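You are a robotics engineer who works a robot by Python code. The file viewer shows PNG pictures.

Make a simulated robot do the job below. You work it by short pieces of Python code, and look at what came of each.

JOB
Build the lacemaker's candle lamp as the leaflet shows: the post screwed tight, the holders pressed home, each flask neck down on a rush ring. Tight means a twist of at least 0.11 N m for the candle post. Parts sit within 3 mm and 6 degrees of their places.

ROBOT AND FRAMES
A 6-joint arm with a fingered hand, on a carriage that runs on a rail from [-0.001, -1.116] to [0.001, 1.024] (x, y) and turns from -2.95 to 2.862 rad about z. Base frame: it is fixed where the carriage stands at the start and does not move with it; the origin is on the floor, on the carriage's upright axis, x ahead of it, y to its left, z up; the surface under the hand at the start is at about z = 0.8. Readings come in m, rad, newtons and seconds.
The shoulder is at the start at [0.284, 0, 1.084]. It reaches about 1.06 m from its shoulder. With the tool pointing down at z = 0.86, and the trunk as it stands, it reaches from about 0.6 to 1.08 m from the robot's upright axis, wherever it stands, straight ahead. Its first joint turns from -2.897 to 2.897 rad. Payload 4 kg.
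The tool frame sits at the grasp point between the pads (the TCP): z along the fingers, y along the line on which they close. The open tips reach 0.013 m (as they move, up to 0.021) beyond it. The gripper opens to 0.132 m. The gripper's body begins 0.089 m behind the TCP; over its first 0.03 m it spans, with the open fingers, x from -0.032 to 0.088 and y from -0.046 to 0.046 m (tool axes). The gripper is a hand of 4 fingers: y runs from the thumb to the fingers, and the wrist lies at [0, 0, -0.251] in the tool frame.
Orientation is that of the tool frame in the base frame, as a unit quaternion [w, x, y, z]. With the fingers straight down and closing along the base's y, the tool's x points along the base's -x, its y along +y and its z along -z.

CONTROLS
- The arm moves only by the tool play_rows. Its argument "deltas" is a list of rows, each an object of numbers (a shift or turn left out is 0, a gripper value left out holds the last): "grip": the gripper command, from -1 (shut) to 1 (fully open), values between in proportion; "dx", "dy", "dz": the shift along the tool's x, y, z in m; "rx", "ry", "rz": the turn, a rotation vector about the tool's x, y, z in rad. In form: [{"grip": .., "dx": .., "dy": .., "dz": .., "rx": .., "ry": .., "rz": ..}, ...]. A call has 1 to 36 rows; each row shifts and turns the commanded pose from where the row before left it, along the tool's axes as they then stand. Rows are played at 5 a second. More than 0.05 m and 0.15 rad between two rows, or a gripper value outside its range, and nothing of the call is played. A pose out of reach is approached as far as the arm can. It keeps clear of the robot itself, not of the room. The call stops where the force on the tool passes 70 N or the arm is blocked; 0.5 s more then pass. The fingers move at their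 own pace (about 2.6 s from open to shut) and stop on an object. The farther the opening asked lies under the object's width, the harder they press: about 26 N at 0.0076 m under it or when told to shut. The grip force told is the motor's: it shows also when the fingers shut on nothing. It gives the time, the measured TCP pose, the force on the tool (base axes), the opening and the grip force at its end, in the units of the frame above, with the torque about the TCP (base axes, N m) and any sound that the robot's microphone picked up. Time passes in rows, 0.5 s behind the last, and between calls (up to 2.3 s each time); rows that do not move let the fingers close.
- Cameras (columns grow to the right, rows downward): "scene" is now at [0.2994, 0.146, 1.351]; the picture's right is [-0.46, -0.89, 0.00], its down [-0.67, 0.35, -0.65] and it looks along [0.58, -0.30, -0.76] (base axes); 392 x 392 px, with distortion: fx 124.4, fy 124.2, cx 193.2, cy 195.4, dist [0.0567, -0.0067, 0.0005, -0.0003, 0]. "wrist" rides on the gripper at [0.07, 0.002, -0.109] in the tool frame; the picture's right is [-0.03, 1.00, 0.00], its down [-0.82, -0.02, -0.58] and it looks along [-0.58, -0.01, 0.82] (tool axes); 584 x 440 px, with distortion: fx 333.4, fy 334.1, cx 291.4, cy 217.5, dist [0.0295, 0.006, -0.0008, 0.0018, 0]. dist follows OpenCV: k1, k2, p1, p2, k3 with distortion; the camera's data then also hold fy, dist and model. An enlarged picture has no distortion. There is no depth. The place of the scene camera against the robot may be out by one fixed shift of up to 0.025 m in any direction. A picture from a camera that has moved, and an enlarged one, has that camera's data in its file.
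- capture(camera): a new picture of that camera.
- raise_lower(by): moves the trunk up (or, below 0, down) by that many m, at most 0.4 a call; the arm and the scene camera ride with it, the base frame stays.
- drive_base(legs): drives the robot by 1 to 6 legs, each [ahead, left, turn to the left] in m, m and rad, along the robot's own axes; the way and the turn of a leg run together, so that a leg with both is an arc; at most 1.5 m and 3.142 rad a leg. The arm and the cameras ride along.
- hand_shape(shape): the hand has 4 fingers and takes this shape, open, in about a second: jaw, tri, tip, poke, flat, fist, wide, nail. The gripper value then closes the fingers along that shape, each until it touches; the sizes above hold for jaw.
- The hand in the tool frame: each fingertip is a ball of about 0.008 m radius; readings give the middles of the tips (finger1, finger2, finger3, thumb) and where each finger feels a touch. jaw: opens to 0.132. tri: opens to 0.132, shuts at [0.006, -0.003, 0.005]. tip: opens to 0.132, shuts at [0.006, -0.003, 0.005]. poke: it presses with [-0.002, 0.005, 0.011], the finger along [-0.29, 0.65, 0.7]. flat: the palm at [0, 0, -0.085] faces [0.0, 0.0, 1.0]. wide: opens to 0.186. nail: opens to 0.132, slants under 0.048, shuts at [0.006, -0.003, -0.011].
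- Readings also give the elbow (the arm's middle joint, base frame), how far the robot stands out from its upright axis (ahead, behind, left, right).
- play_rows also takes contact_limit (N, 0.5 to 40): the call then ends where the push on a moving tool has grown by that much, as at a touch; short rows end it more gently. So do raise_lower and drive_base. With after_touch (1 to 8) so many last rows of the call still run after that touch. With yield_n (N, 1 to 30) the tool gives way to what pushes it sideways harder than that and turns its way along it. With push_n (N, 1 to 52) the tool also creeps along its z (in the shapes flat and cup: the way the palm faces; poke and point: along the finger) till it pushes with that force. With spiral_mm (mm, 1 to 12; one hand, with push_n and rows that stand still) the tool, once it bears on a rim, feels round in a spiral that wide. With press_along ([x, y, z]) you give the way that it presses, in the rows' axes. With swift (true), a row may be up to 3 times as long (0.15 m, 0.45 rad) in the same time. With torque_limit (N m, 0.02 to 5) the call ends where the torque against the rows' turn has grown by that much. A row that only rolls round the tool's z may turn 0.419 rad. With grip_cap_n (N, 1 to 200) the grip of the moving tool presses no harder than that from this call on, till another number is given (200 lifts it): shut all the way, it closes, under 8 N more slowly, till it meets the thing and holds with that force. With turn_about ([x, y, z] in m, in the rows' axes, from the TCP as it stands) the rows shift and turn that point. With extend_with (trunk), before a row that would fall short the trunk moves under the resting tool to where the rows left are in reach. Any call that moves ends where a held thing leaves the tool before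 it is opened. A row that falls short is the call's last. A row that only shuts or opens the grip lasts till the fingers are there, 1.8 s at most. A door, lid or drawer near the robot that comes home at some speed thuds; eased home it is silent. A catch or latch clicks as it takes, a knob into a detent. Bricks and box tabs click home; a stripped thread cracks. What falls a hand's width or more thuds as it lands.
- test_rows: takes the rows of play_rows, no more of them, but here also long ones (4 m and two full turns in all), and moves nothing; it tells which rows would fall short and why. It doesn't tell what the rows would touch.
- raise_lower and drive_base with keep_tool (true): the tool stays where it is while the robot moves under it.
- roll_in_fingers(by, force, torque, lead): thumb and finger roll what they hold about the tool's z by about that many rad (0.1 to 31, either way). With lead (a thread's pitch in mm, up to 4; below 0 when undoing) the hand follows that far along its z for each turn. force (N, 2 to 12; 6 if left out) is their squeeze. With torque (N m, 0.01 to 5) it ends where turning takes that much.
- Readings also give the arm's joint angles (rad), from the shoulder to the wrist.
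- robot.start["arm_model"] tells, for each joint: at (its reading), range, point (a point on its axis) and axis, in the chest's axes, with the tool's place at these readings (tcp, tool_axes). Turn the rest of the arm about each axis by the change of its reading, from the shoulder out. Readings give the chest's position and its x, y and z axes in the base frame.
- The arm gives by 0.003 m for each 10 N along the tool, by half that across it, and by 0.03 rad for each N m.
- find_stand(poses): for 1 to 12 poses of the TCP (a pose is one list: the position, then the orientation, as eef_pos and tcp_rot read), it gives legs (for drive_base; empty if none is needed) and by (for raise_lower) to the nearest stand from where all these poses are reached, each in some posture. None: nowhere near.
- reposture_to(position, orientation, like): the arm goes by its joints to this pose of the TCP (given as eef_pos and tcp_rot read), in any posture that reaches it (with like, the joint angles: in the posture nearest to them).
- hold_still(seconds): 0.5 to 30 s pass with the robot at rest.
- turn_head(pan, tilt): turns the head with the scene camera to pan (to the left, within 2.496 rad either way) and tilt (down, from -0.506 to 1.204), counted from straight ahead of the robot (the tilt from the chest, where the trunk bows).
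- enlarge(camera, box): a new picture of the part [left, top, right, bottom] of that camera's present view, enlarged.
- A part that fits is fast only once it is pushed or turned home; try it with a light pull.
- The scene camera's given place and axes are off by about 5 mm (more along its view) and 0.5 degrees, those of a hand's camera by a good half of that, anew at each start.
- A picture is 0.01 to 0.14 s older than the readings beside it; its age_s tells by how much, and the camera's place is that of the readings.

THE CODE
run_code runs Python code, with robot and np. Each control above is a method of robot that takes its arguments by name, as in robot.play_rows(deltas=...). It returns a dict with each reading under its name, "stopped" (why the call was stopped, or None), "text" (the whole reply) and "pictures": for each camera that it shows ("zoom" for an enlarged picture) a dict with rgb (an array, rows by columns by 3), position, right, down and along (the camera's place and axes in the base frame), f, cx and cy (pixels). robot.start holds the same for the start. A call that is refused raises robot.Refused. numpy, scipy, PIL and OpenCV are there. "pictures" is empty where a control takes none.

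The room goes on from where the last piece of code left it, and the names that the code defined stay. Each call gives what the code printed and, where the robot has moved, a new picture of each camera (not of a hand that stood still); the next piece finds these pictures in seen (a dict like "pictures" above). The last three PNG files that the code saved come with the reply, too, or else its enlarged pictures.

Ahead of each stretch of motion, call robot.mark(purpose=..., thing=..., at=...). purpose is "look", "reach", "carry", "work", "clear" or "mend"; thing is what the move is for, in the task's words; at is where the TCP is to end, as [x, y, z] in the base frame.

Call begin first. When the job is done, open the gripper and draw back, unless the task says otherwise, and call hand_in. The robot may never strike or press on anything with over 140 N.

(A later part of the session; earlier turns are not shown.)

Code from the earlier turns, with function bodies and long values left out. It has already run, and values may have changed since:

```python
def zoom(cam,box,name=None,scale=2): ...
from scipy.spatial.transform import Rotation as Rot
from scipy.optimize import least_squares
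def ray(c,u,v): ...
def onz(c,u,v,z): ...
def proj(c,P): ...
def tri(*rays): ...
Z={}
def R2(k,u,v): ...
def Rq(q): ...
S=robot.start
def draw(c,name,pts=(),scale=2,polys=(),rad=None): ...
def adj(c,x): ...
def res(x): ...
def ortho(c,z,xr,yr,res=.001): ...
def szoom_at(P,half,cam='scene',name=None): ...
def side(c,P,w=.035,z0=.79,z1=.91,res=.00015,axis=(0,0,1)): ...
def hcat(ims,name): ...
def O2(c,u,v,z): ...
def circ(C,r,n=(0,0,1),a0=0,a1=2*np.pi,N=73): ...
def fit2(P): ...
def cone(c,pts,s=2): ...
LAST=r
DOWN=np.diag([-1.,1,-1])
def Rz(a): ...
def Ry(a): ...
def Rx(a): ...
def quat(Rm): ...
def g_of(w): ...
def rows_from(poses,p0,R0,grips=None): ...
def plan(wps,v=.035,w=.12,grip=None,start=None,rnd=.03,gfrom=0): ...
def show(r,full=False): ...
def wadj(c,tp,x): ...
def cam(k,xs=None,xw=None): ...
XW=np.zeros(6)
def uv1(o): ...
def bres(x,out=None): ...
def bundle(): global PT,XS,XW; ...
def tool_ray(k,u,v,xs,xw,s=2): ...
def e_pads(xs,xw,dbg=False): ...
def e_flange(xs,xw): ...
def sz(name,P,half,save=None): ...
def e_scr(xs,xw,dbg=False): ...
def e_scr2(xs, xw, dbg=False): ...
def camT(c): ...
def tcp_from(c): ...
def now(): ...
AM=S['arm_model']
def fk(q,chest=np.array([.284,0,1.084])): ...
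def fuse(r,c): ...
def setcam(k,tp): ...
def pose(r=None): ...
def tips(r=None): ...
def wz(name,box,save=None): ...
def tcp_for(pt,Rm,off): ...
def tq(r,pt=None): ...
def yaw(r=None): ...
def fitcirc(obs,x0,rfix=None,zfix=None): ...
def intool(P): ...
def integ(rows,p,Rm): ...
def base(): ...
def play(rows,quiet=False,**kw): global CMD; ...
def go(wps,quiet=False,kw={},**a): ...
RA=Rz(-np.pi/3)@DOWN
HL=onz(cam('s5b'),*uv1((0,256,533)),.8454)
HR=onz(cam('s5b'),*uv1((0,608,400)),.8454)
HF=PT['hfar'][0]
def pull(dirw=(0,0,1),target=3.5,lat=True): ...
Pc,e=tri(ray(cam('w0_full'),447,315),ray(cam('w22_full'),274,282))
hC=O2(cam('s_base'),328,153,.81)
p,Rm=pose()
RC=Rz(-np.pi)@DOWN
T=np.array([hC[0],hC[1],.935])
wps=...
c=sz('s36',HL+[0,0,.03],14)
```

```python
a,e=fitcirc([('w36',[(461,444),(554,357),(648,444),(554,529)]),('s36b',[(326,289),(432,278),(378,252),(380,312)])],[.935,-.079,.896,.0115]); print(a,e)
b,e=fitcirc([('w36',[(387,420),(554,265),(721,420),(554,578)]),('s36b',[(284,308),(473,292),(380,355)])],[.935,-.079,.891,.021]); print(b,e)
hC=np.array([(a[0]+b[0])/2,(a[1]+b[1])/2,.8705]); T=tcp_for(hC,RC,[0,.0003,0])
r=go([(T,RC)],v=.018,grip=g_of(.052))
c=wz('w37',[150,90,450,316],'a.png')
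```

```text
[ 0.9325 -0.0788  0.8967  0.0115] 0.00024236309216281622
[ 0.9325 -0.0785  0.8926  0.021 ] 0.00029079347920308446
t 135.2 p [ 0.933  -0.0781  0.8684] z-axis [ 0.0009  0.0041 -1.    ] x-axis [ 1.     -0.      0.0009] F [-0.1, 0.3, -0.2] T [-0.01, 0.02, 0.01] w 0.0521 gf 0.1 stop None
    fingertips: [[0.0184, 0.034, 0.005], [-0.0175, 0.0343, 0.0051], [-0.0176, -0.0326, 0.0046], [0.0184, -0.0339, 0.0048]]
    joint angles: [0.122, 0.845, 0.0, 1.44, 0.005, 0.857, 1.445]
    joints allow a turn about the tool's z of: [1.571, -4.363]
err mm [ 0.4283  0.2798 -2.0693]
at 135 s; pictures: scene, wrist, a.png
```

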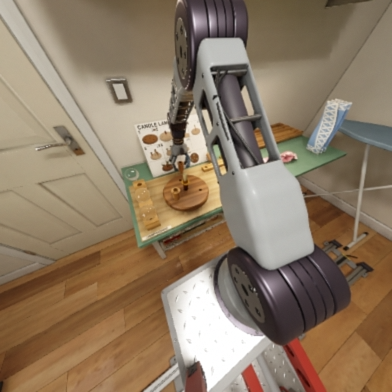

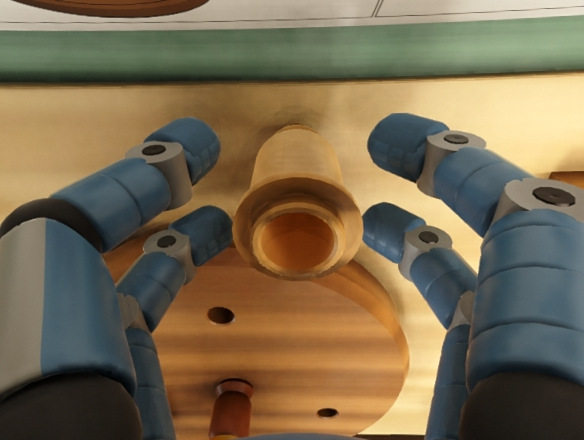

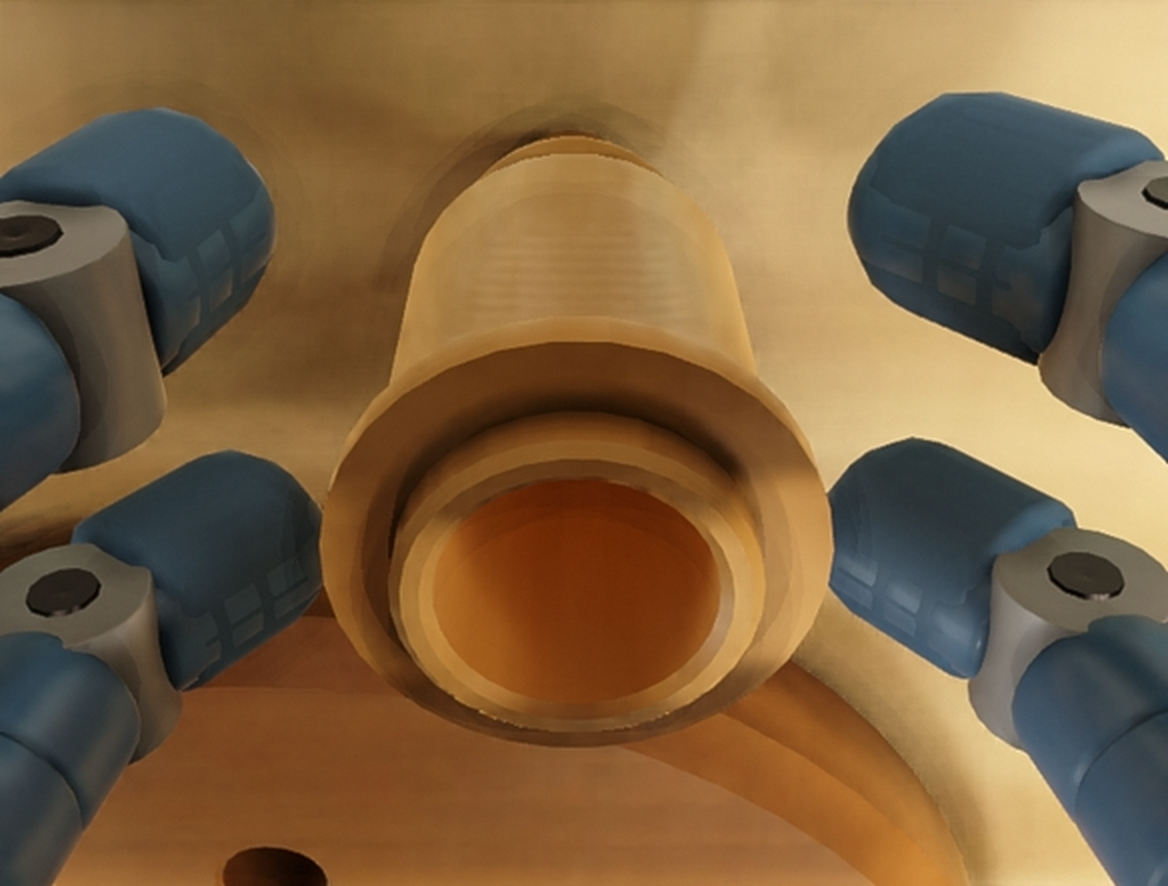

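```python
XW[0]+=.001
b,e=fitcirc([('w37',[(320,545),(576,341),(833,545),(576,747)])],[.933,-.078,.891,.021],rfix=.0214); print(b,e,intool(b))
t=intool(b)
r=play([dict(dx=t[0]*.8,dy=(t[1]-.0003)*.8),dict(grip=-1)]+[dict(grip=-1)]*4,grip_cap_n=200)
c=wz('w38',[150,90,450,316],'a.png'); c=sz('s38',[hC[0],hC[1],.85],14); side(c,hC,z0=.80,z1=.92).save('b.png')
```

```text
[ 0.9317 -0.0788  0.891   0.0214] 2.5108707257491536e-05 [-0.0012  0.0006 -0.0226]
t 138.0 p [ 0.9323 -0.0778  0.8693] z-axis [ 0.0014  0.0043 -1.    ] x-axis [1.     0.0003 0.0014] F [-0.3, 0.0, 0.0] T [-0.03, 0.02, 0.03] w 0.0117 gf 22.5 stop None
    mean force: [-0.06, 0.06, 0.15]
    fingertips: [[0.0177, 0.012, 0.004], [-0.0177, 0.0125, 0.0043], [-0.0178, -0.0122, 0.0042], [0.0202, -0.0084, 0.0028]]
    touch: [[0.0137, 0.0093, 0.0069], [-0.0139, 0.0099, 0.004], [-0.0138, -0.0094, 0.0062], [0.0158, -0.0056, 0.0026]]
    joint angles: [0.12, 0.841, 0.0, 1.445, 0.005, 0.855, 1.447]
    joints allow a turn about the tool's z of: [1.571, -4.363]
at 138 s; pictures: scene, wrist, a.png, b.png
```

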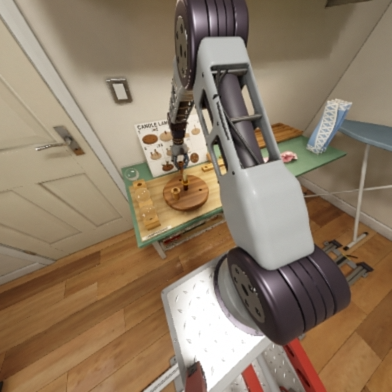

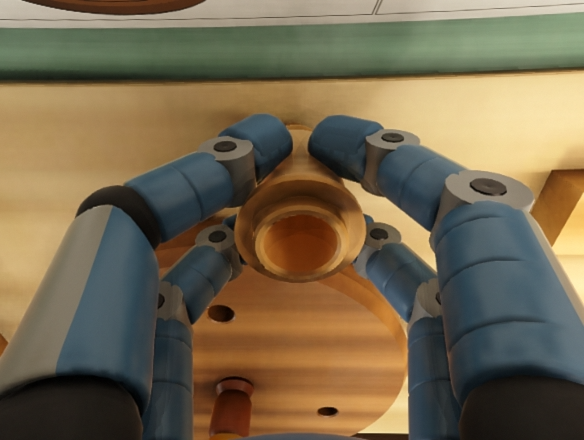

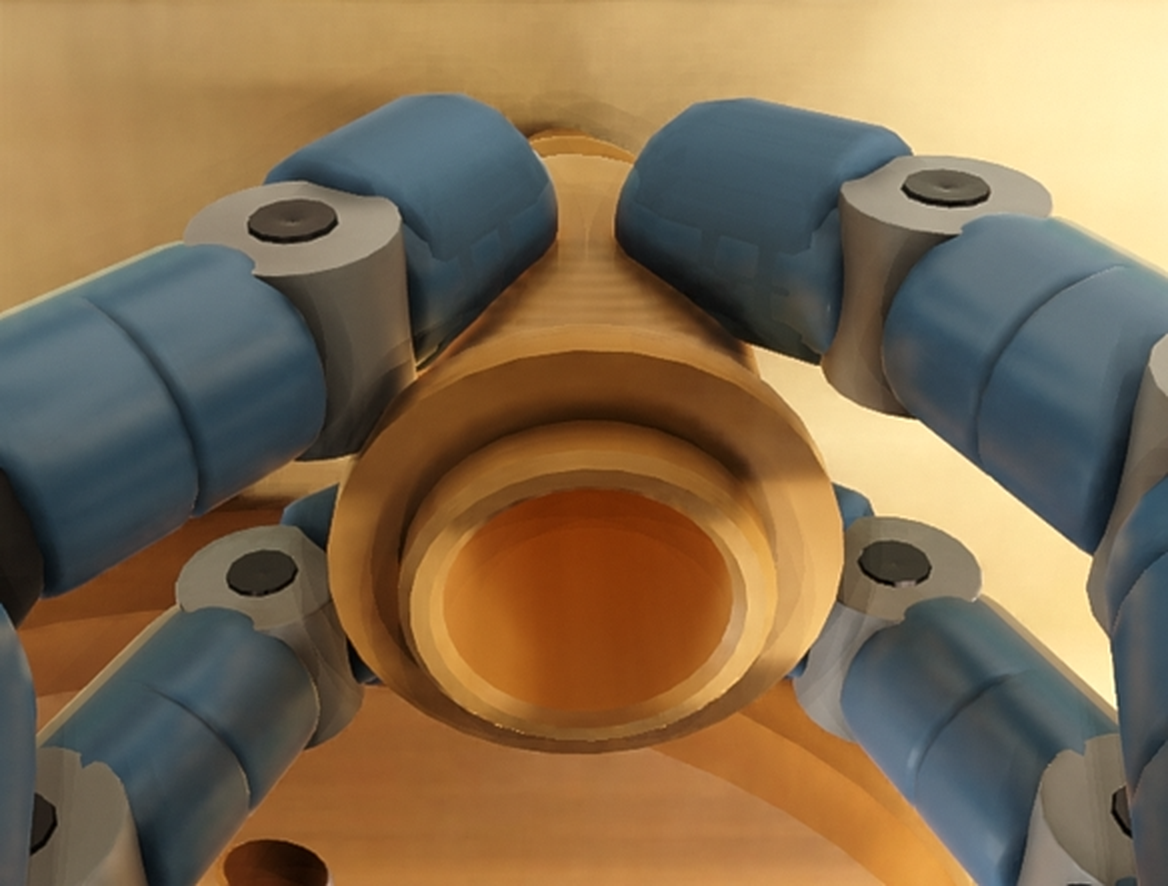

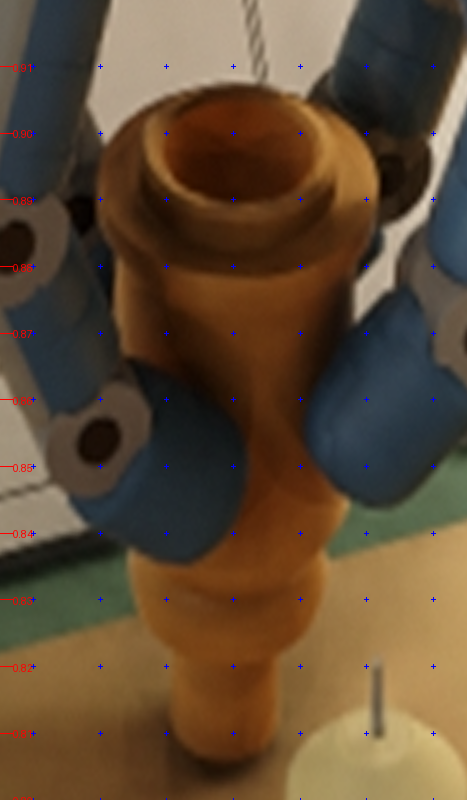

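```python
p,Rm=pose()
T=tcp_for(HF,RC,[.0003,-.0008,0]); T[2]=.914
robot.mark(purpose='carry',thing='flask holder',at=[T[0],T[1],.884])
r=go([([p[0],p[1],.928],RC),([T[0],T[1],.932],RC),(T,RC)],v=.025,rnd=.015)
c=wz('w39z',[258,92,338,152],'a.png'); c=sz('s39',HF+[0,0,.03],14,'b.png')
draw(cam('w39z'),'a.png',polys=[circ(HF,.009)])
```

```text
t 140.5 p [ 0.8352 -0.0323  0.9138] z-axis [-0.0052 -0.0004 -1.    ] x-axis [ 1.     -0.0003 -0.0052] F [0.3, -0.1, -0.4] T [-0.02, 0.06, 0.03] w 0.0116 gf 26.1 stop None
    fingertips: [[0.0177, 0.012, 0.004], [-0.0177, 0.0125, 0.0043], [-0.0178, -0.0122, 0.0042], [0.0202, -0.0084, 0.0028]]
    touch: [[0.0139, 0.0101, 0.0081], [-0.0143, 0.0102, 0.0054], [-0.0142, -0.0099, 0.0071], [0.0157, -0.0051, 0.0025]]
    joint angles: [0.058, 0.59, 0.0, 1.806, -0.002, 0.75, 1.515]
    joints allow a turn about the tool's z of: [1.396, -4.538]
err mm [ 0.2269  0.2266 -0.2317]
at 140 s; pictures: scene, wrist, b.png, a.png
```

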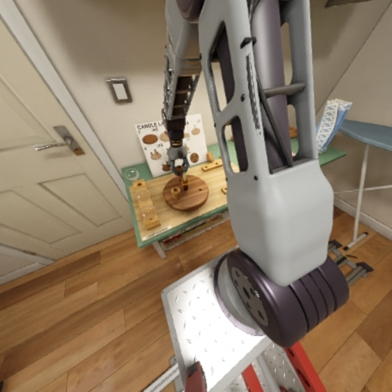

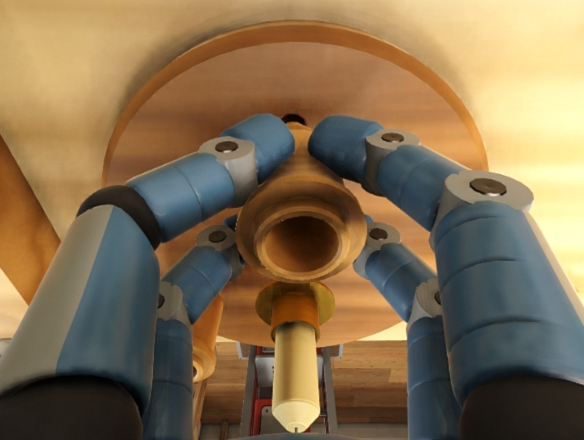

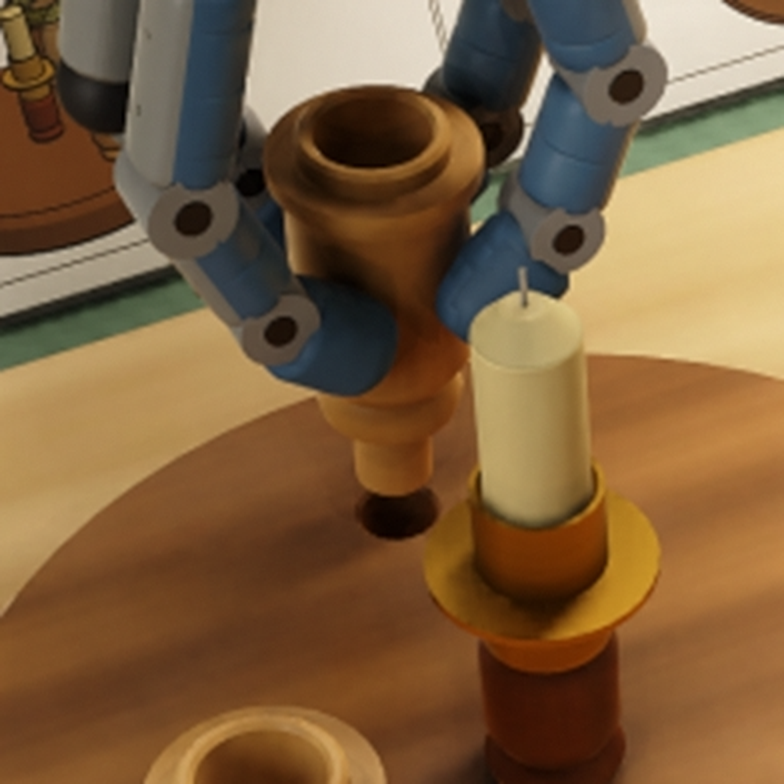

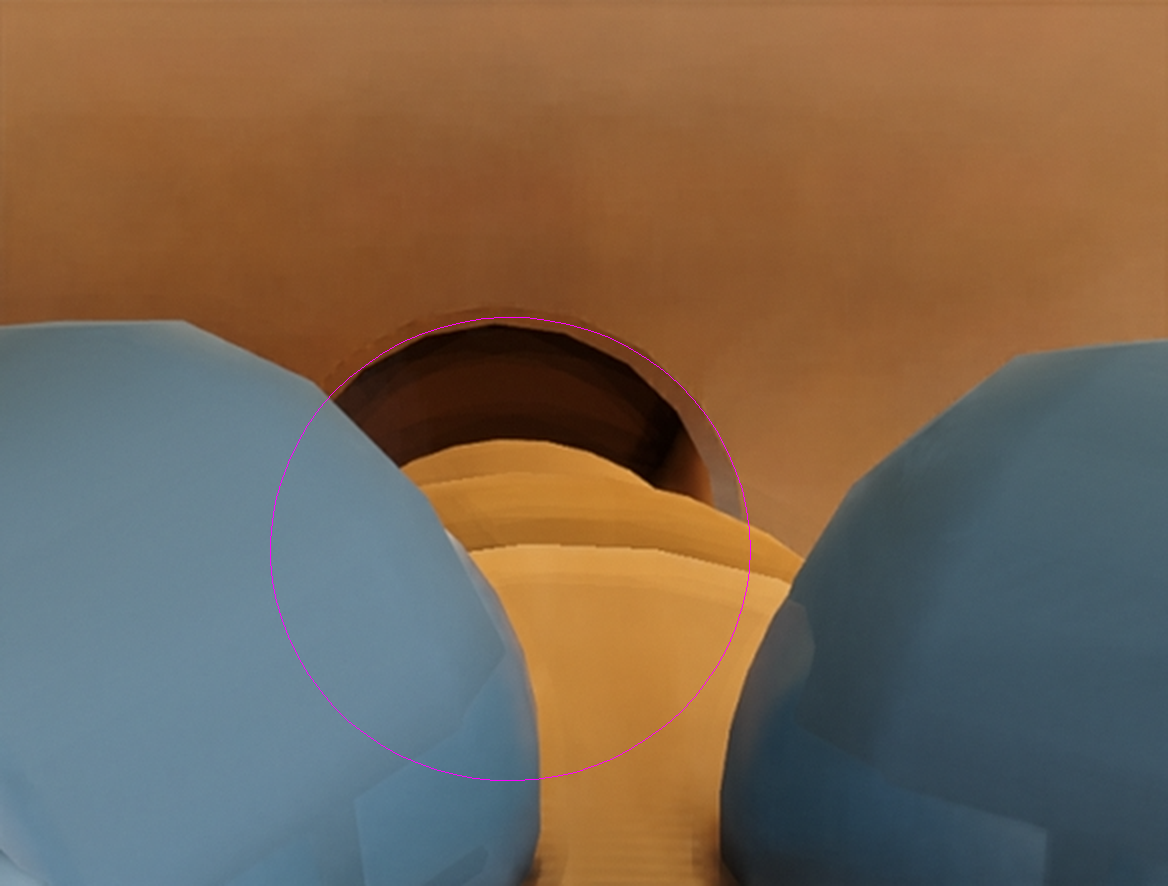

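```python
p,Rm=pose()
h,e=fitcirc([('w39z',[(333,398),(365,365),(430,335),(497,323),(565,334),(630,364),(680,412)])],[*HF,.008],rfix=.0081,zfix=.8445); print('hole inner',h,e)
f,e=fitcirc([('w39z',[(400,466),(450,446),(515,439),(590,452),(653,486)])],[*HF,.008],rfix=.0079,zfix=p[2]-.058); print('peg',f,e,intool(f))
d=h[:2]-f[:2]; print(d)
assert np.linalg.norm(d)<.003
T=p+[d[0],d[1],0]
ps=[(np.array([T[0],T[1],z]),RC) for z in np.r_[.910,.907,np.arange(.904,.884,-.002)]]
r=play(rows_from(ps,p,Rm),contact_limit=4); print(pose()[0])
c=sz('s40',HF+[0,0,.03],14); side(c,HF,z0=.82,z1=.94).save('b.png')
```

```text
hole inner [ 0.8357 -0.0313  0.8445  0.0081] 9.584334994854234e-05
peg [ 0.8355 -0.0317  0.8558  0.0079] 3.900799013800346e-05 [ 0.0006 -0.0006  0.058 ]
[0.0002 0.0004]
t 142.2 p [ 0.8363 -0.0316  0.9034] z-axis [ 0.0068  0.0029 -1.    ] x-axis [ 1.     -0.0009  0.0068] F [0.3, 0.1, 0.1] T [0.02, -0.02, 0.0] w 0.0117 gf 25.8 stop stopped in row 6: the force on the tool changed by as much as was asked; the commanded pose now lies on the row's line, as far along as the tool got
    fingertips: [[0.0177, 0.012, 0.004], [-0.0177, 0.0125, 0.0043], [-0.0178, -0.0122, 0.0042], [0.0202, -0.0084, 0.0028]]
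    touch: [[0.0138, 0.01, 0.0078], [-0.0135, 0.0101, 0.0053], [-0.0141, -0.0076, 0.0066], [0.0164, -0.0052, 0.0031]]
    joint angles: [0.059, 0.602, 0.0, 1.817, 0.005, 0.716, 1.51]
    joints allow a turn about the tool's z of: [1.396, -4.538]
    stopped in row 6: the force on the tool changed by as much as was asked; the commanded pose now lies on the row's line, as far along as the tool got
[ 0.8363 -0.0316  0.9034]
at 142 s; pictures: scene, wrist, b.png
```

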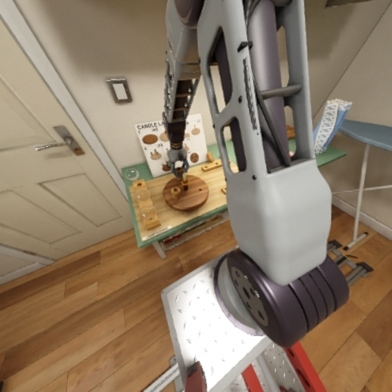

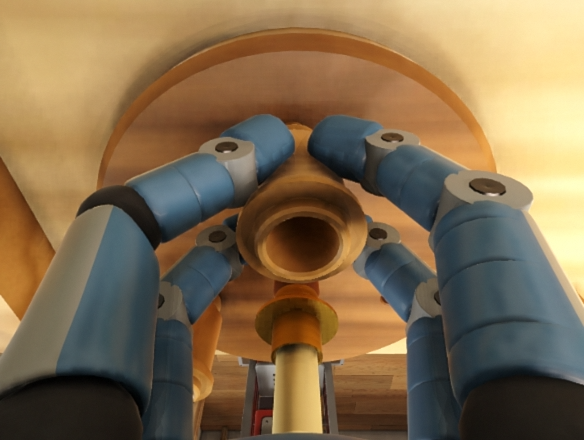

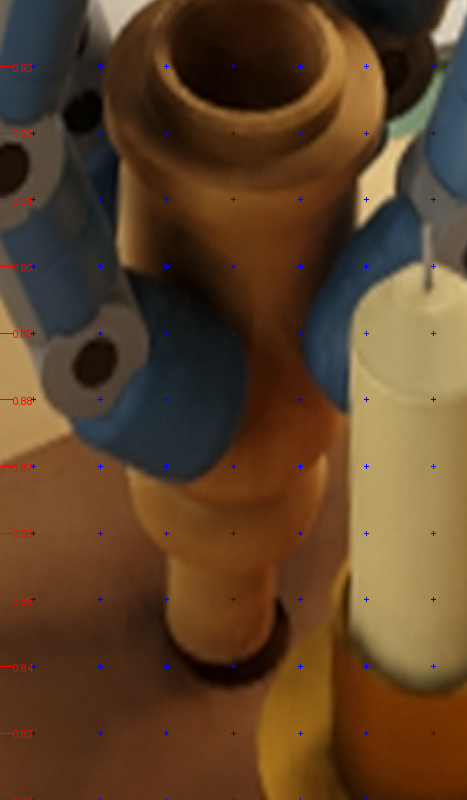

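```python
p,Rm=pose(); T=p+[-.0016,-.0007,0]
ps=[(np.array([T[0],T[1],z]),Rm) for z in np.r_[.9038,np.arange(.903,.884,-.002)]]
r=play(rows_from(ps,p,Rm),contact_limit=4); print(pose()[0])
c=sz('s41',HF+[0,0,.03],14); side(c,HF,z0=.82,z1=.94).save('b.png')
```

```text
t 144.8 p [ 0.8339 -0.0317  0.8904] z-axis [ 0.0054  0.0027 -1.    ] x-axis [ 1.     -0.0003  0.0054] F [-0.2, 0.9, 0.7] T [0.0, 0.0, 0.0] w 0.0117 gf 26.0 stop stopped in row 11: the force on the tool changed by as much as was asked; the commanded pose now lies on the row's line, as far along as the tool got
    fingertips: [[0.0177, 0.012, 0.004], [-0.0177, 0.0125, 0.0043], [-0.0178, -0.0122, 0.0042], [0.0202, -0.0084, 0.0028]]
    touch: [[0.0126, 0.01, 0.0079], [-0.0138, 0.0097, 0.0061], [-0.0146, -0.0096, 0.0076], [0.0154, -0.0047, 0.0025]]
    joint angles: [0.059, 0.621, 0.0, 1.829, 0.005, 0.686, 1.508]
    joints allow a turn about the tool's z of: [1.396, -4.538]
    stopped in row 11: the force on the tool changed by as much as was asked; the commanded pose now lies on the row's line, as far along as the tool got
[ 0.8339 -0.0317  0.8904]
at 145 s; pictures: scene, wrist, b.png
```

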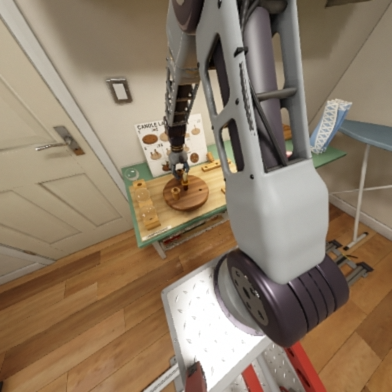

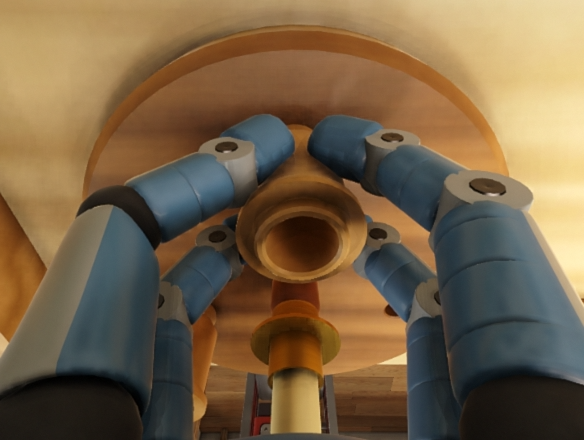

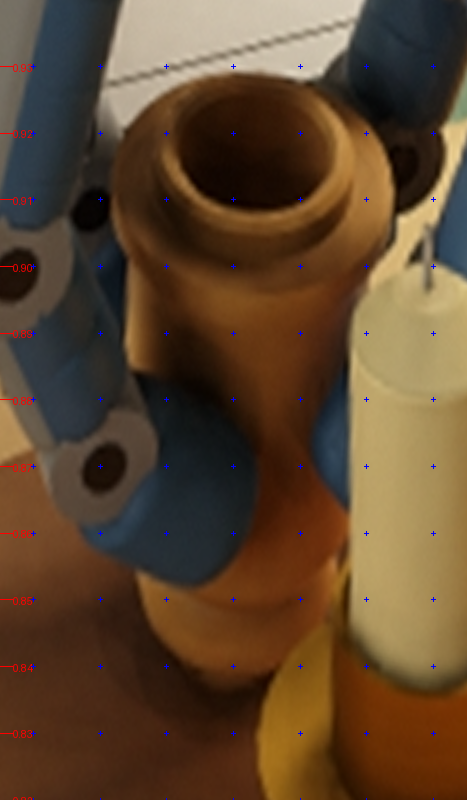

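```python
robot.mark(purpose='work',thing='flask holder',at=[.835,-.031,.884])
p,Rm=pose(); d=Rm.T@np.array([.0012,.0015,0])
r=play([dict(dx=d[0],dy=d[1])]+[{}]*8,push_n=20); print(pose()[0])
if 'snap' in r['text']: r=pull()
c=sz('s42',HF+[0,0,.03],14); side(c,HF,z0=.82,z1=.94).save('b.png')
```

```text
t 146.8 p [ 0.835  -0.0315  0.8834] z-axis [ 0.0027 -0.0015 -1.    ] x-axis [1.     0.0003 0.0027] F [-2.0, 0.4, 19.4] T [-0.16, 0.27, 0.05] w 0.0118 gf 25.8 stop None
    mean force: [-2.94, 0.27, 14.96]
    fingertips: [[0.0177, 0.012, 0.004], [-0.0178, 0.0118, 0.0041], [-0.0178, -0.0122, 0.0042], [0.0202, -0.0084, 0.0028]]
    touch: [[0.0136, 0.0106, 0.0084], [-0.0146, 0.0106, 0.0066], [-0.0135, -0.0085, 0.0074], [0.0172, -0.0045, 0.0023]]
    joint angles: [0.056, 0.635, 0.0, 1.826, -0.002, 0.677, 1.515]
    joints allow a turn about the tool's z of: [1.396, -4.538]
    heard: snap
[ 0.835  -0.0315  0.8834]
pull step 0.0078 F [-0.21 -0.26  3.35] p [ 0.8348 -0.0311  0.8834] []
pull step 0.0029 F [ 0.32 -0.3  -4.29] p [ 0.8348 -0.0316  0.8836] []
at 148 s; pictures: scene, wrist, b.png
```

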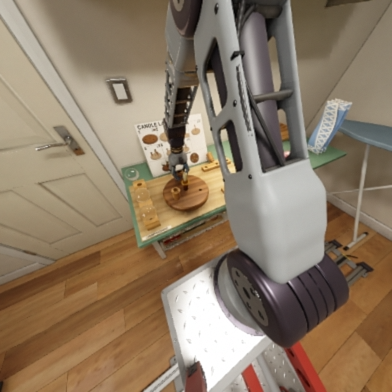

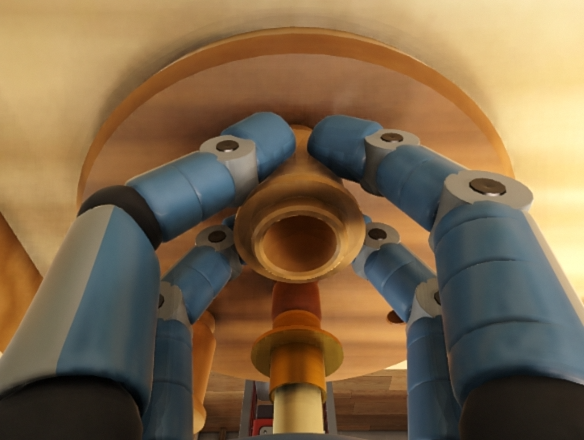

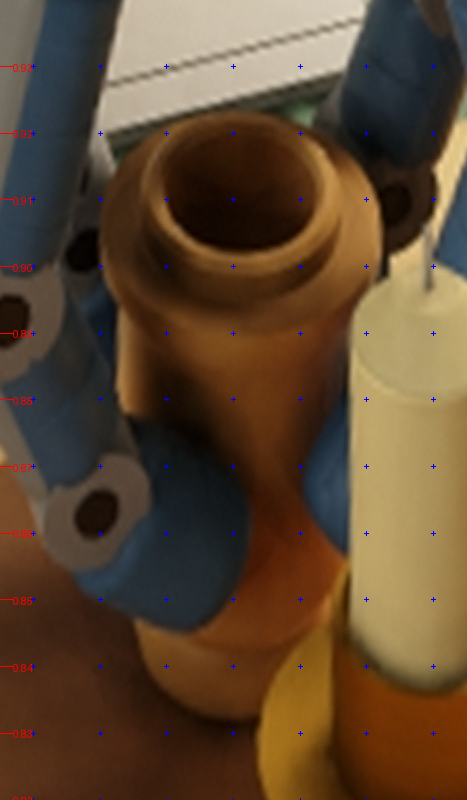

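```python
PROF=[(0,.008),(.02,.008),(.02,.013),(.024,.0147),(.034,.018),(.074,.018),(.078,.0213),(.081,.0213),(.081,.0147),(.086,.0147)]
def axis_of(x): return np.array([np.cos(x[3])*np.cos(x[4]),np.cos(x[3])*np.sin(x[4]),np.sin(x[3])])
def fit_holder(sil,edges,x0):
    S_=[(ray(cam(k),*uv1((0,u,v))),R) for k,R,pts in sil for u,v in pts]
    E_=[(ray(cam(k),*uv1((0,u,v))),s,R) for k,s,R,pts in edges for u,v in pts]
    def f(x):
        a=axis_of(x); r=[]
        for (o,d),R in S_:
            n=np.cross(d,a); r.append(abs((o-x[:3])@n)/np.linalg.norm(n)-R)
        for (o,d),s,R in E_:
            C=circ(x[:3]+s*a,R,a,N=361); r.append(np.linalg.norm(np.cross(C-o,d),axis=1).min())
        return np.array(r)
    s=least_squares(f,x0,x_scale=[.001]*3+[.02]*2,diff_step=1e-4); return s.x,s.fun
def holder_polys(x): a=axis_of(x); return [circ(x[:3]+s*a,R,a) for s,R in PROF]
silB=[('w_b',.018,[(637,520),(638,660),(793,520),(795,660)]),('w_b',.008,[(676,400),(678,445),(745,400),(746,445)]),
      ('s_b',.018,[(197,223),(219,263),(264,180),(289,225)]),('s_b',.008,[(262,300),(297,296)])]
edB=[('w_b',.081,.0213,[(718,739),(660,730),(775,732)]),('w_b',.02,.013,[(712,440),(680,444),(745,443)]),('s_b',.081,.0213,[(205,143),(235,133)])]
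xB,e=fit_holder(silB,edB,[.918,-.322,.818,.54,0]); print(xB,np.degrees(xB[3:]),np.round(e*1e3,1))
draw(cam('w_b'),'a.png',polys=holder_polys(xB)); draw(cam('s_b'),'b.png',polys=holder_polys(xB)); draw(cam('w1_b'),'c.png',polys=holder_polys(xB))
```

```text
[ 0.9231 -0.3229  0.8166  0.5047  0.0316] [28.9182  1.8107] [-0.4  0.   0.   0.   0.  -0.2 -0.4 -0.3 -0.2 -0.9 -0.6  0.2 -0.5 -1.   0.6  0.1  1.2  0.3  0.3  0.5  1.5  0.9]
at 148 s; pictures: a.png, b.png, c.png
```

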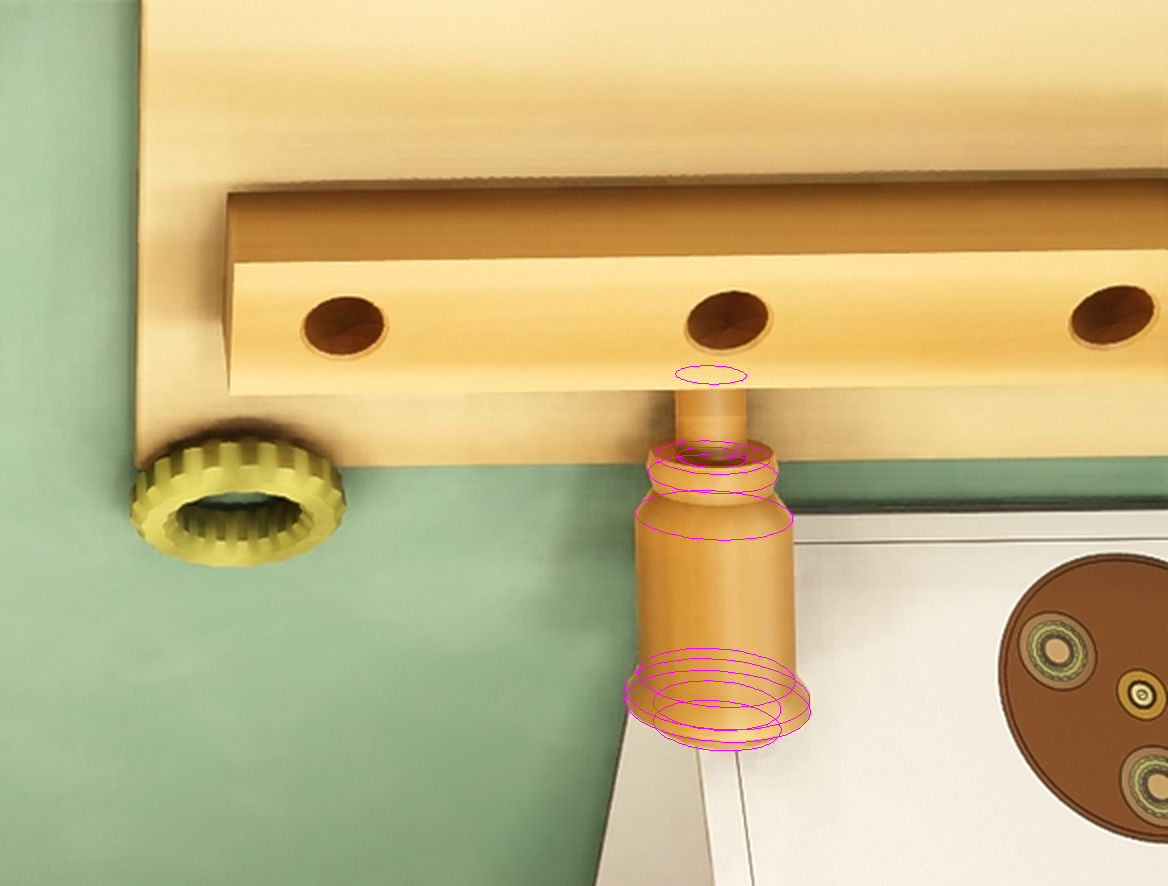

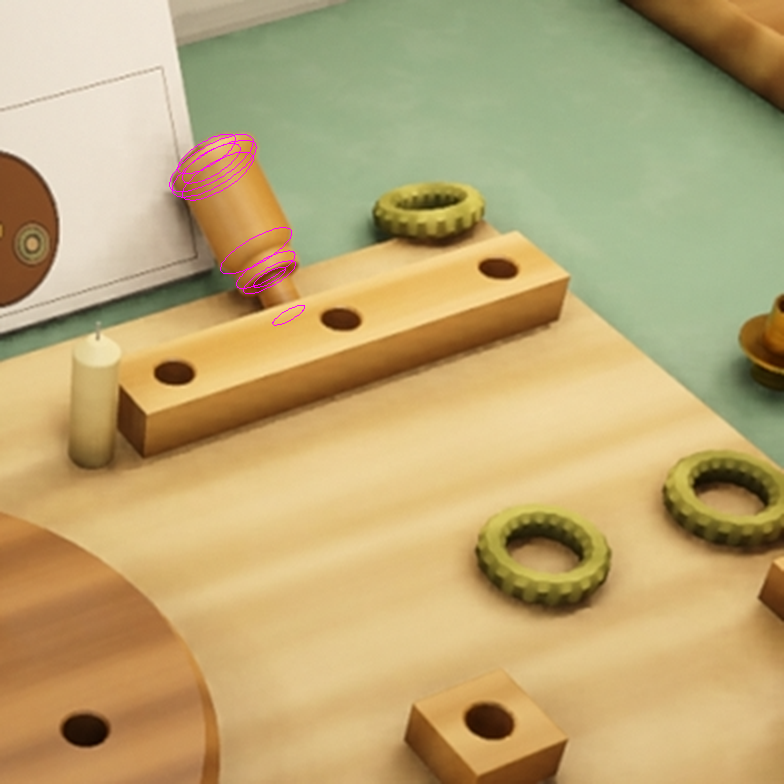

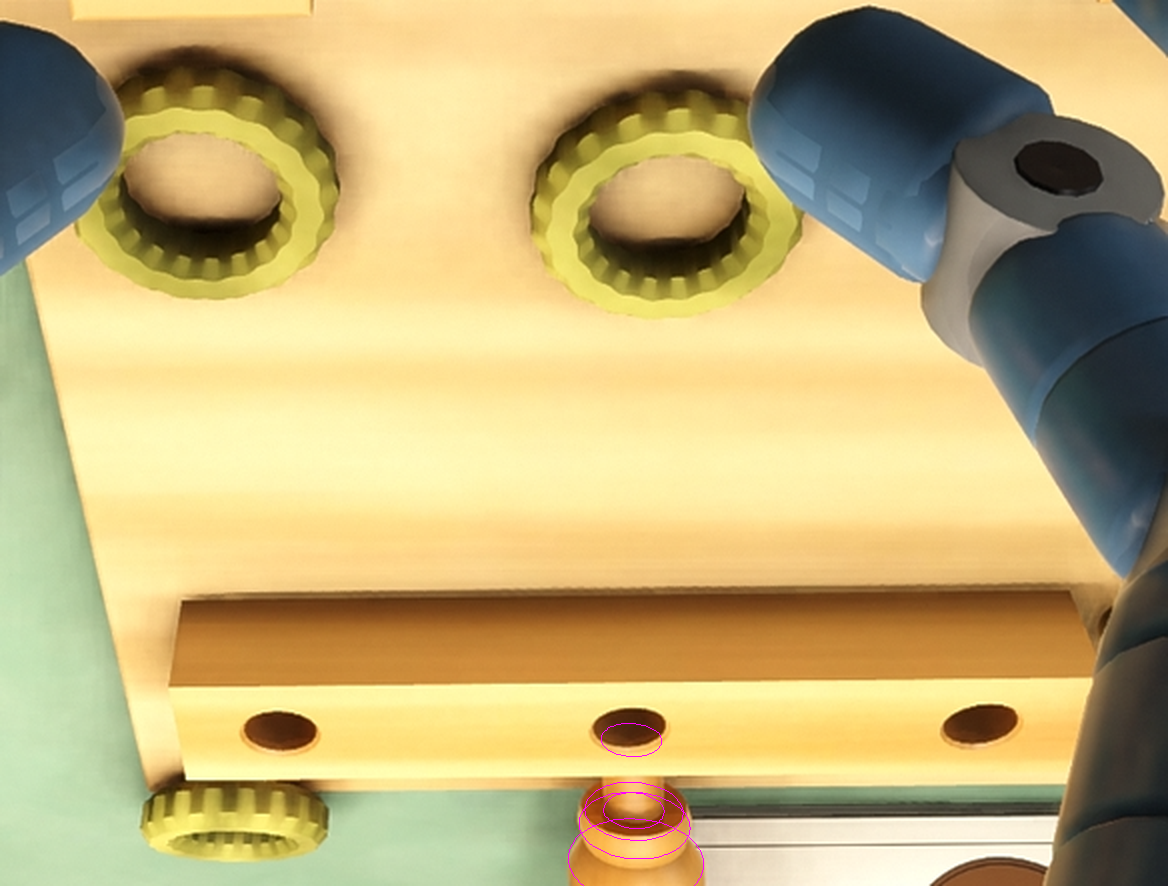

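```python
JI=[0,1,3,4,5,6]; RNG=np.array(AM['range'])
def ik(p,Rm,q0):
    q0=np.array(q0,float)
    def f(x):
        q=q0.copy(); q[JI]=x; a,b=fk(q); return np.r_[a-p,.3*Rot.from_matrix(b@Rm.T).as_rotvec()]
    s=least_squares(f,q0[JI]); q=q0.copy(); q[JI]=s.x; return q,np.abs(s.fun).max()
def sim(rows,start=None,q=None,every=4):
    p,Rm=start or base(); q=np.array(LAST['joint angles']) if q is None else q
    for i,w in enumerate(rows):
        p,Rm=integ([w],p,Rm); q1,e=ik(p,Rm,q); dq=np.abs(q1-q).max(); q=q1
        if i%every==0 or i==len(rows)-1: print(i,p.round(3),q[JI].round(2),'dq %.2f'%dq,'wrist',(p-.251*Rm[:,2]).round(3),'LIM' if np.any((q<RNG[:,0]-1e-6)|(q>RNG[:,1]+1e-6)) else '')
    return q
def frame(a,heading,delta):
    """tool frame for a holder of axis a; heading: horizontal direction the fingers point to"""
    a=np.array(a,float); h=np.array(heading,float); h=h-(h@a)*a; h/=np.linalg.norm(h)
    z=h*np.cos(delta)-a*np.sin(delta); x=a*np.cos(delta)+h*np.sin(delta); return np.c_[x,np.cross(z,x),z]
DEL=np.radians(12)
aB=axis_of(xB); RB=frame(aB,[0,0,-1],DEL); GB=xB[:3]+.054*aB; TB=GB-RB[:,2]*.0045
print(RB,TB)
p,Rm=pose()
wps=[([p[0],p[1],.95],RC),([p[0]+.01,p[1]-.03,.975],RC),(TB-RB[:,2]*.11,RB),(TB-RB[:,2]*.06,RB)]
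q=sim(plan(wps+[(TB,RB)]))
for psi in(40,55):
    RP=frame([0,0,1],[np.cos(np.radians(psi)),np.sin(np.radians(psi)),0],DEL); TPl=HR+[0,0,.034]-RP[:,2]*.0045
    w2=[(TB+[0,0,.06],RB),(TPl+[-.01,-.05,.06],RP),(TPl+[0,0,.035],RP),(TPl,RP)]
    print(psi); sim(plan(w2,start=(TB,RB)),start=(TB,RB),q=q)
    print(robot.test_rows(deltas=plan(wps+[(TB,RB)]+w2,v=.1,w=.3))['text'])
```

```text
[[ 0.9562  0.0316  0.2909]
 [ 0.0302 -0.9995  0.0092]
 [ 0.291   0.     -0.9567]] [ 0.9691 -0.3215  0.847 ]
0 [ 0.835 -0.031  0.897] [ 0.06  0.61  1.82 -0.    0.71  1.52] dq 0.03 wrist [ 0.834 -0.031  1.148] 
4 [ 0.854 -0.087  0.976] [0.15 0.53 1.71 0.01 0.87 1.41] dq 0.06 wrist [ 0.846 -0.087  1.227] 
8 [ 0.897 -0.209  0.966] [0.35 0.63 1.58 0.09 0.79 1.14] dq 0.07 wrist [ 0.855 -0.21   1.213] 
12 [ 0.939 -0.318  0.943] [0.5  0.78 1.36 0.22 0.75 0.89] dq 0.05 wrist [ 0.866 -0.32   1.183] 
16 [ 0.969 -0.321  0.851] [0.49 0.97 1.27 0.24 0.66 0.88] dq 0.02 wrist [ 0.896 -0.324  1.091] 
40
0 [ 0.969 -0.321  0.857] [0.49 0.96 1.27 0.23 0.67 0.89] dq 0.01 wrist [ 0.896 -0.324  1.097] 
4 [ 0.911 -0.285  0.914] [0.56 0.72 1.66 0.81 0.54 0.19] dq 0.36 wrist [ 0.79  -0.319  1.131] 
8 [ 0.811 -0.222  0.927] [ 0.74  0.63  2.09  1.57  0.86 -0.92] dq 0.19 wrist [ 0.634 -0.318  1.077] 
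12 [ 0.714 -0.158  0.937] [ 0.91  0.74  2.3   1.52  1.33 -1.46] dq 0.12 wrist [ 0.525 -0.311  0.999] 
16 [ 0.712 -0.103  0.88 ] [ 0.83  0.92  2.35  1.64  1.37 -1.69] dq 0.03 wrist [ 0.524 -0.261  0.933] 
every row is in reach
fingertips at the last pose, as now bent (base frame): [[0.725, -0.108, 0.899], [0.719, -0.112, 0.864], [0.704, -0.094, 0.864], [0.712, -0.094, 0.901]]
55
0 [ 0.969 -0.321  0.857] [0.49 0.96 1.27 0.23 0.67 0.89] dq 0.01 wrist [ 0.896 -0.324  1.097] 
4 [ 0.916 -0.288  0.914] [0.57 0.75 1.6  0.74 0.61 0.24] dq 0.31 wrist [ 0.802 -0.33   1.133] 
8 [ 0.825 -0.231  0.925] [ 0.73  0.67  1.94  1.32  0.89 -0.72] dq 0.17 wrist [ 0.67  -0.347  1.085] 
12 [ 0.735 -0.174  0.936] [ 0.87  0.75  2.1   1.31  1.3  -1.22] dq 0.11 wrist [ 0.582 -0.356  1.018] 
16 [ 0.713 -0.104  0.891] [ 0.82  0.9   2.18  1.35  1.37 -1.51] dq 0.05 wrist [ 0.572 -0.305  0.943] 
17 [ 0.713 -0.104  0.88 ] [ 0.82  0.93  2.17  1.36  1.37 -1.53] dq 0.03 wrist [ 0.572 -0.305  0.933] 
every row is in reach
fingertips at the last pose, as now bent (base frame): [[0.726, -0.104, 0.899], [0.722, -0.111, 0.863], [0.703, -0.097, 0.863], [0.711, -0.094, 0.901]]
at 148 s; pictures: scene, wrist
```

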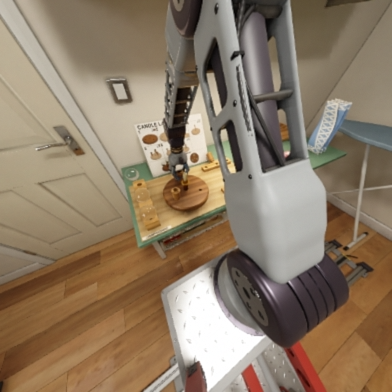

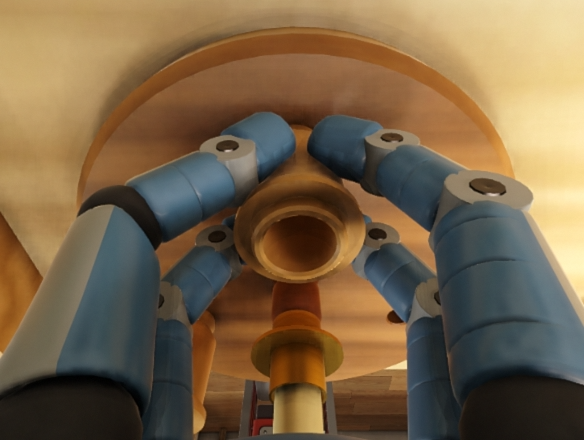

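```python
robot.mark(purpose='clear',thing='flask holder',at=[.835,-.031,.96])
r=play([dict(grip=g_of(.056),dz=.001),dict(grip=g_of(.056))],quiet=True)
p,Rm=pose(); CMD=None
robot.mark(purpose='reach',thing='leaning flask holder',at=TB.tolist())
wps=[([p[0],p[1],.95],RC),([p[0]+.015,p[1]-.03,.975],RC),(TB-RB[:,2]*.11,RB),(TB-RB[:,2]*.06,RB)]
r=go(wps,v=.035,rnd=.02,grip=g_of(.06),gfrom=4)
c=wz('w43',[150,20,450,246],'a.png'); c=sz('s43',GB,12,'b.png')
draw(cam('w43'),'a.png',polys=holder_polys(xB)); draw(cam('s43'),'b.png',polys=holder_polys(xB))
c=sz('s43c',HF+[0,0,.03],14); side(c,HF,z0=.82,z1=.94).save('c.png')
```

```text
t 154.1 p [ 0.9515 -0.3227  0.9043] z-axis [ 0.2889  0.0117 -0.9573] x-axis [0.9569 0.0283 0.2891] F [0.1, -0.7, -0.2] T [-0.02, 0.0, 0.0] w 0.0593 gf 0.1 stop None
    fingertips: [[0.0179, 0.0381, 0.005], [-0.0176, 0.0375, 0.0056], [-0.0183, -0.0376, 0.0055], [0.0193, -0.0382, 0.0049]]
    joint angles: [0.501, 0.862, 0.0, 1.325, 0.229, 0.714, 0.885]
    joints allow a turn about the tool's z of: [2.094, -3.84]
err mm [-0.1758 -0.6915 -0.1486]
at 154 s; pictures: scene, wrist, a.png, b.png, c.png
```

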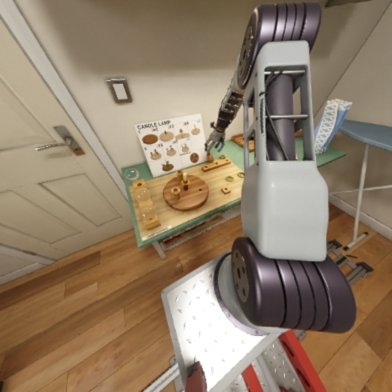

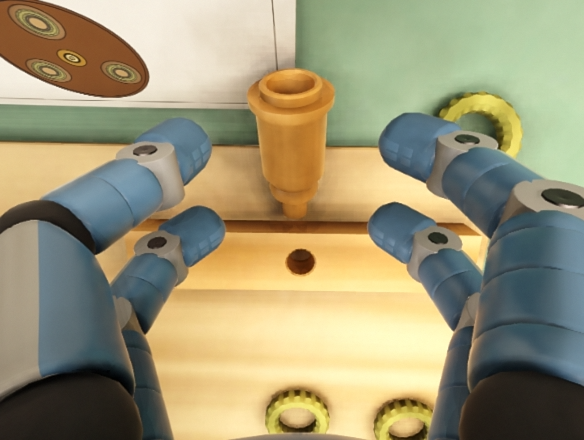

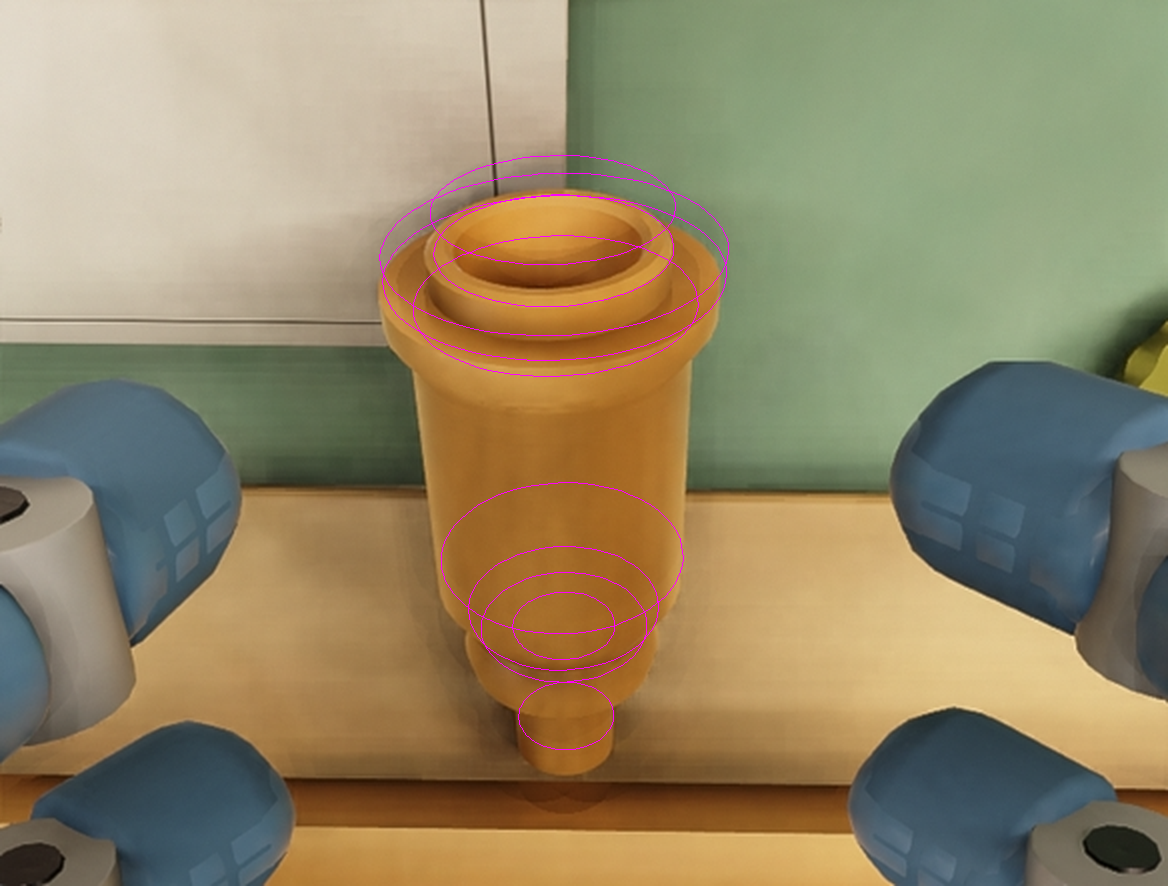

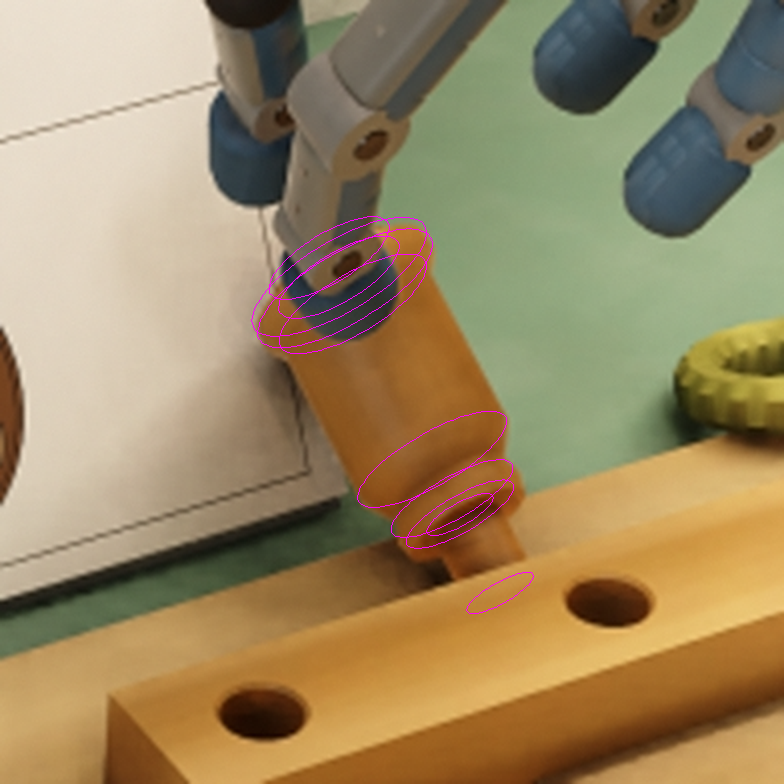

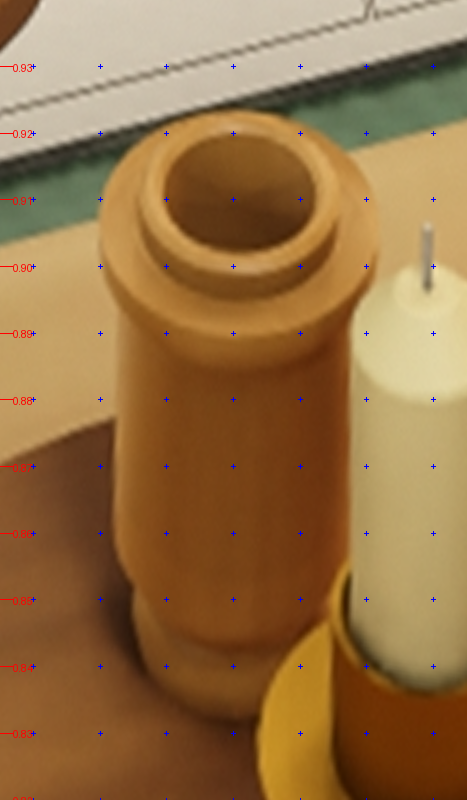

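```python
silB=[('w43',.018,[(416,390),(438,580),(691,390),(683,580)]),('w43',.008,[(517,720),(613,720)]),('s43',.018,[(293,365),(357,488),(435,278),(503,410)]),('s43',.008,[(450,570),(521,550)])]
edB=[('w43',.001,.008,[(565,775),(530,762),(600,763)]),('w43',.086,.0116,[(454,250),(547,287),(641,243)]),('w43',.081,.0213,[(548,363),(379,290),(720,278)]),('w43',.024,.0147,[(466,645),(657,640),(562,716)])]
xB,e=fit_holder(silB,edB,xB+[-.004,0,0,0,0]); print(xB,np.degrees(xB[3:]),np.round(e*1e3,1))
draw(cam('w43'),'a.png',polys=holder_polys(xB)); draw(cam('s43'),'b.png',polys=holder_polys(xB))
```

```text
[ 0.9178 -0.3227  0.817   0.4795  0.0335] [27.4721  1.9197] [ 0.1  0.   0.1  0.4 -0.3  0.2 -0.5 -0.4  0.  -0.5  0.3 -1.   0.2  0.6  0.2  0.   0.4  0.4  1.   0.1  0.1  0.2  0.2  2.2]
at 154 s; pictures: a.png, b.png
```

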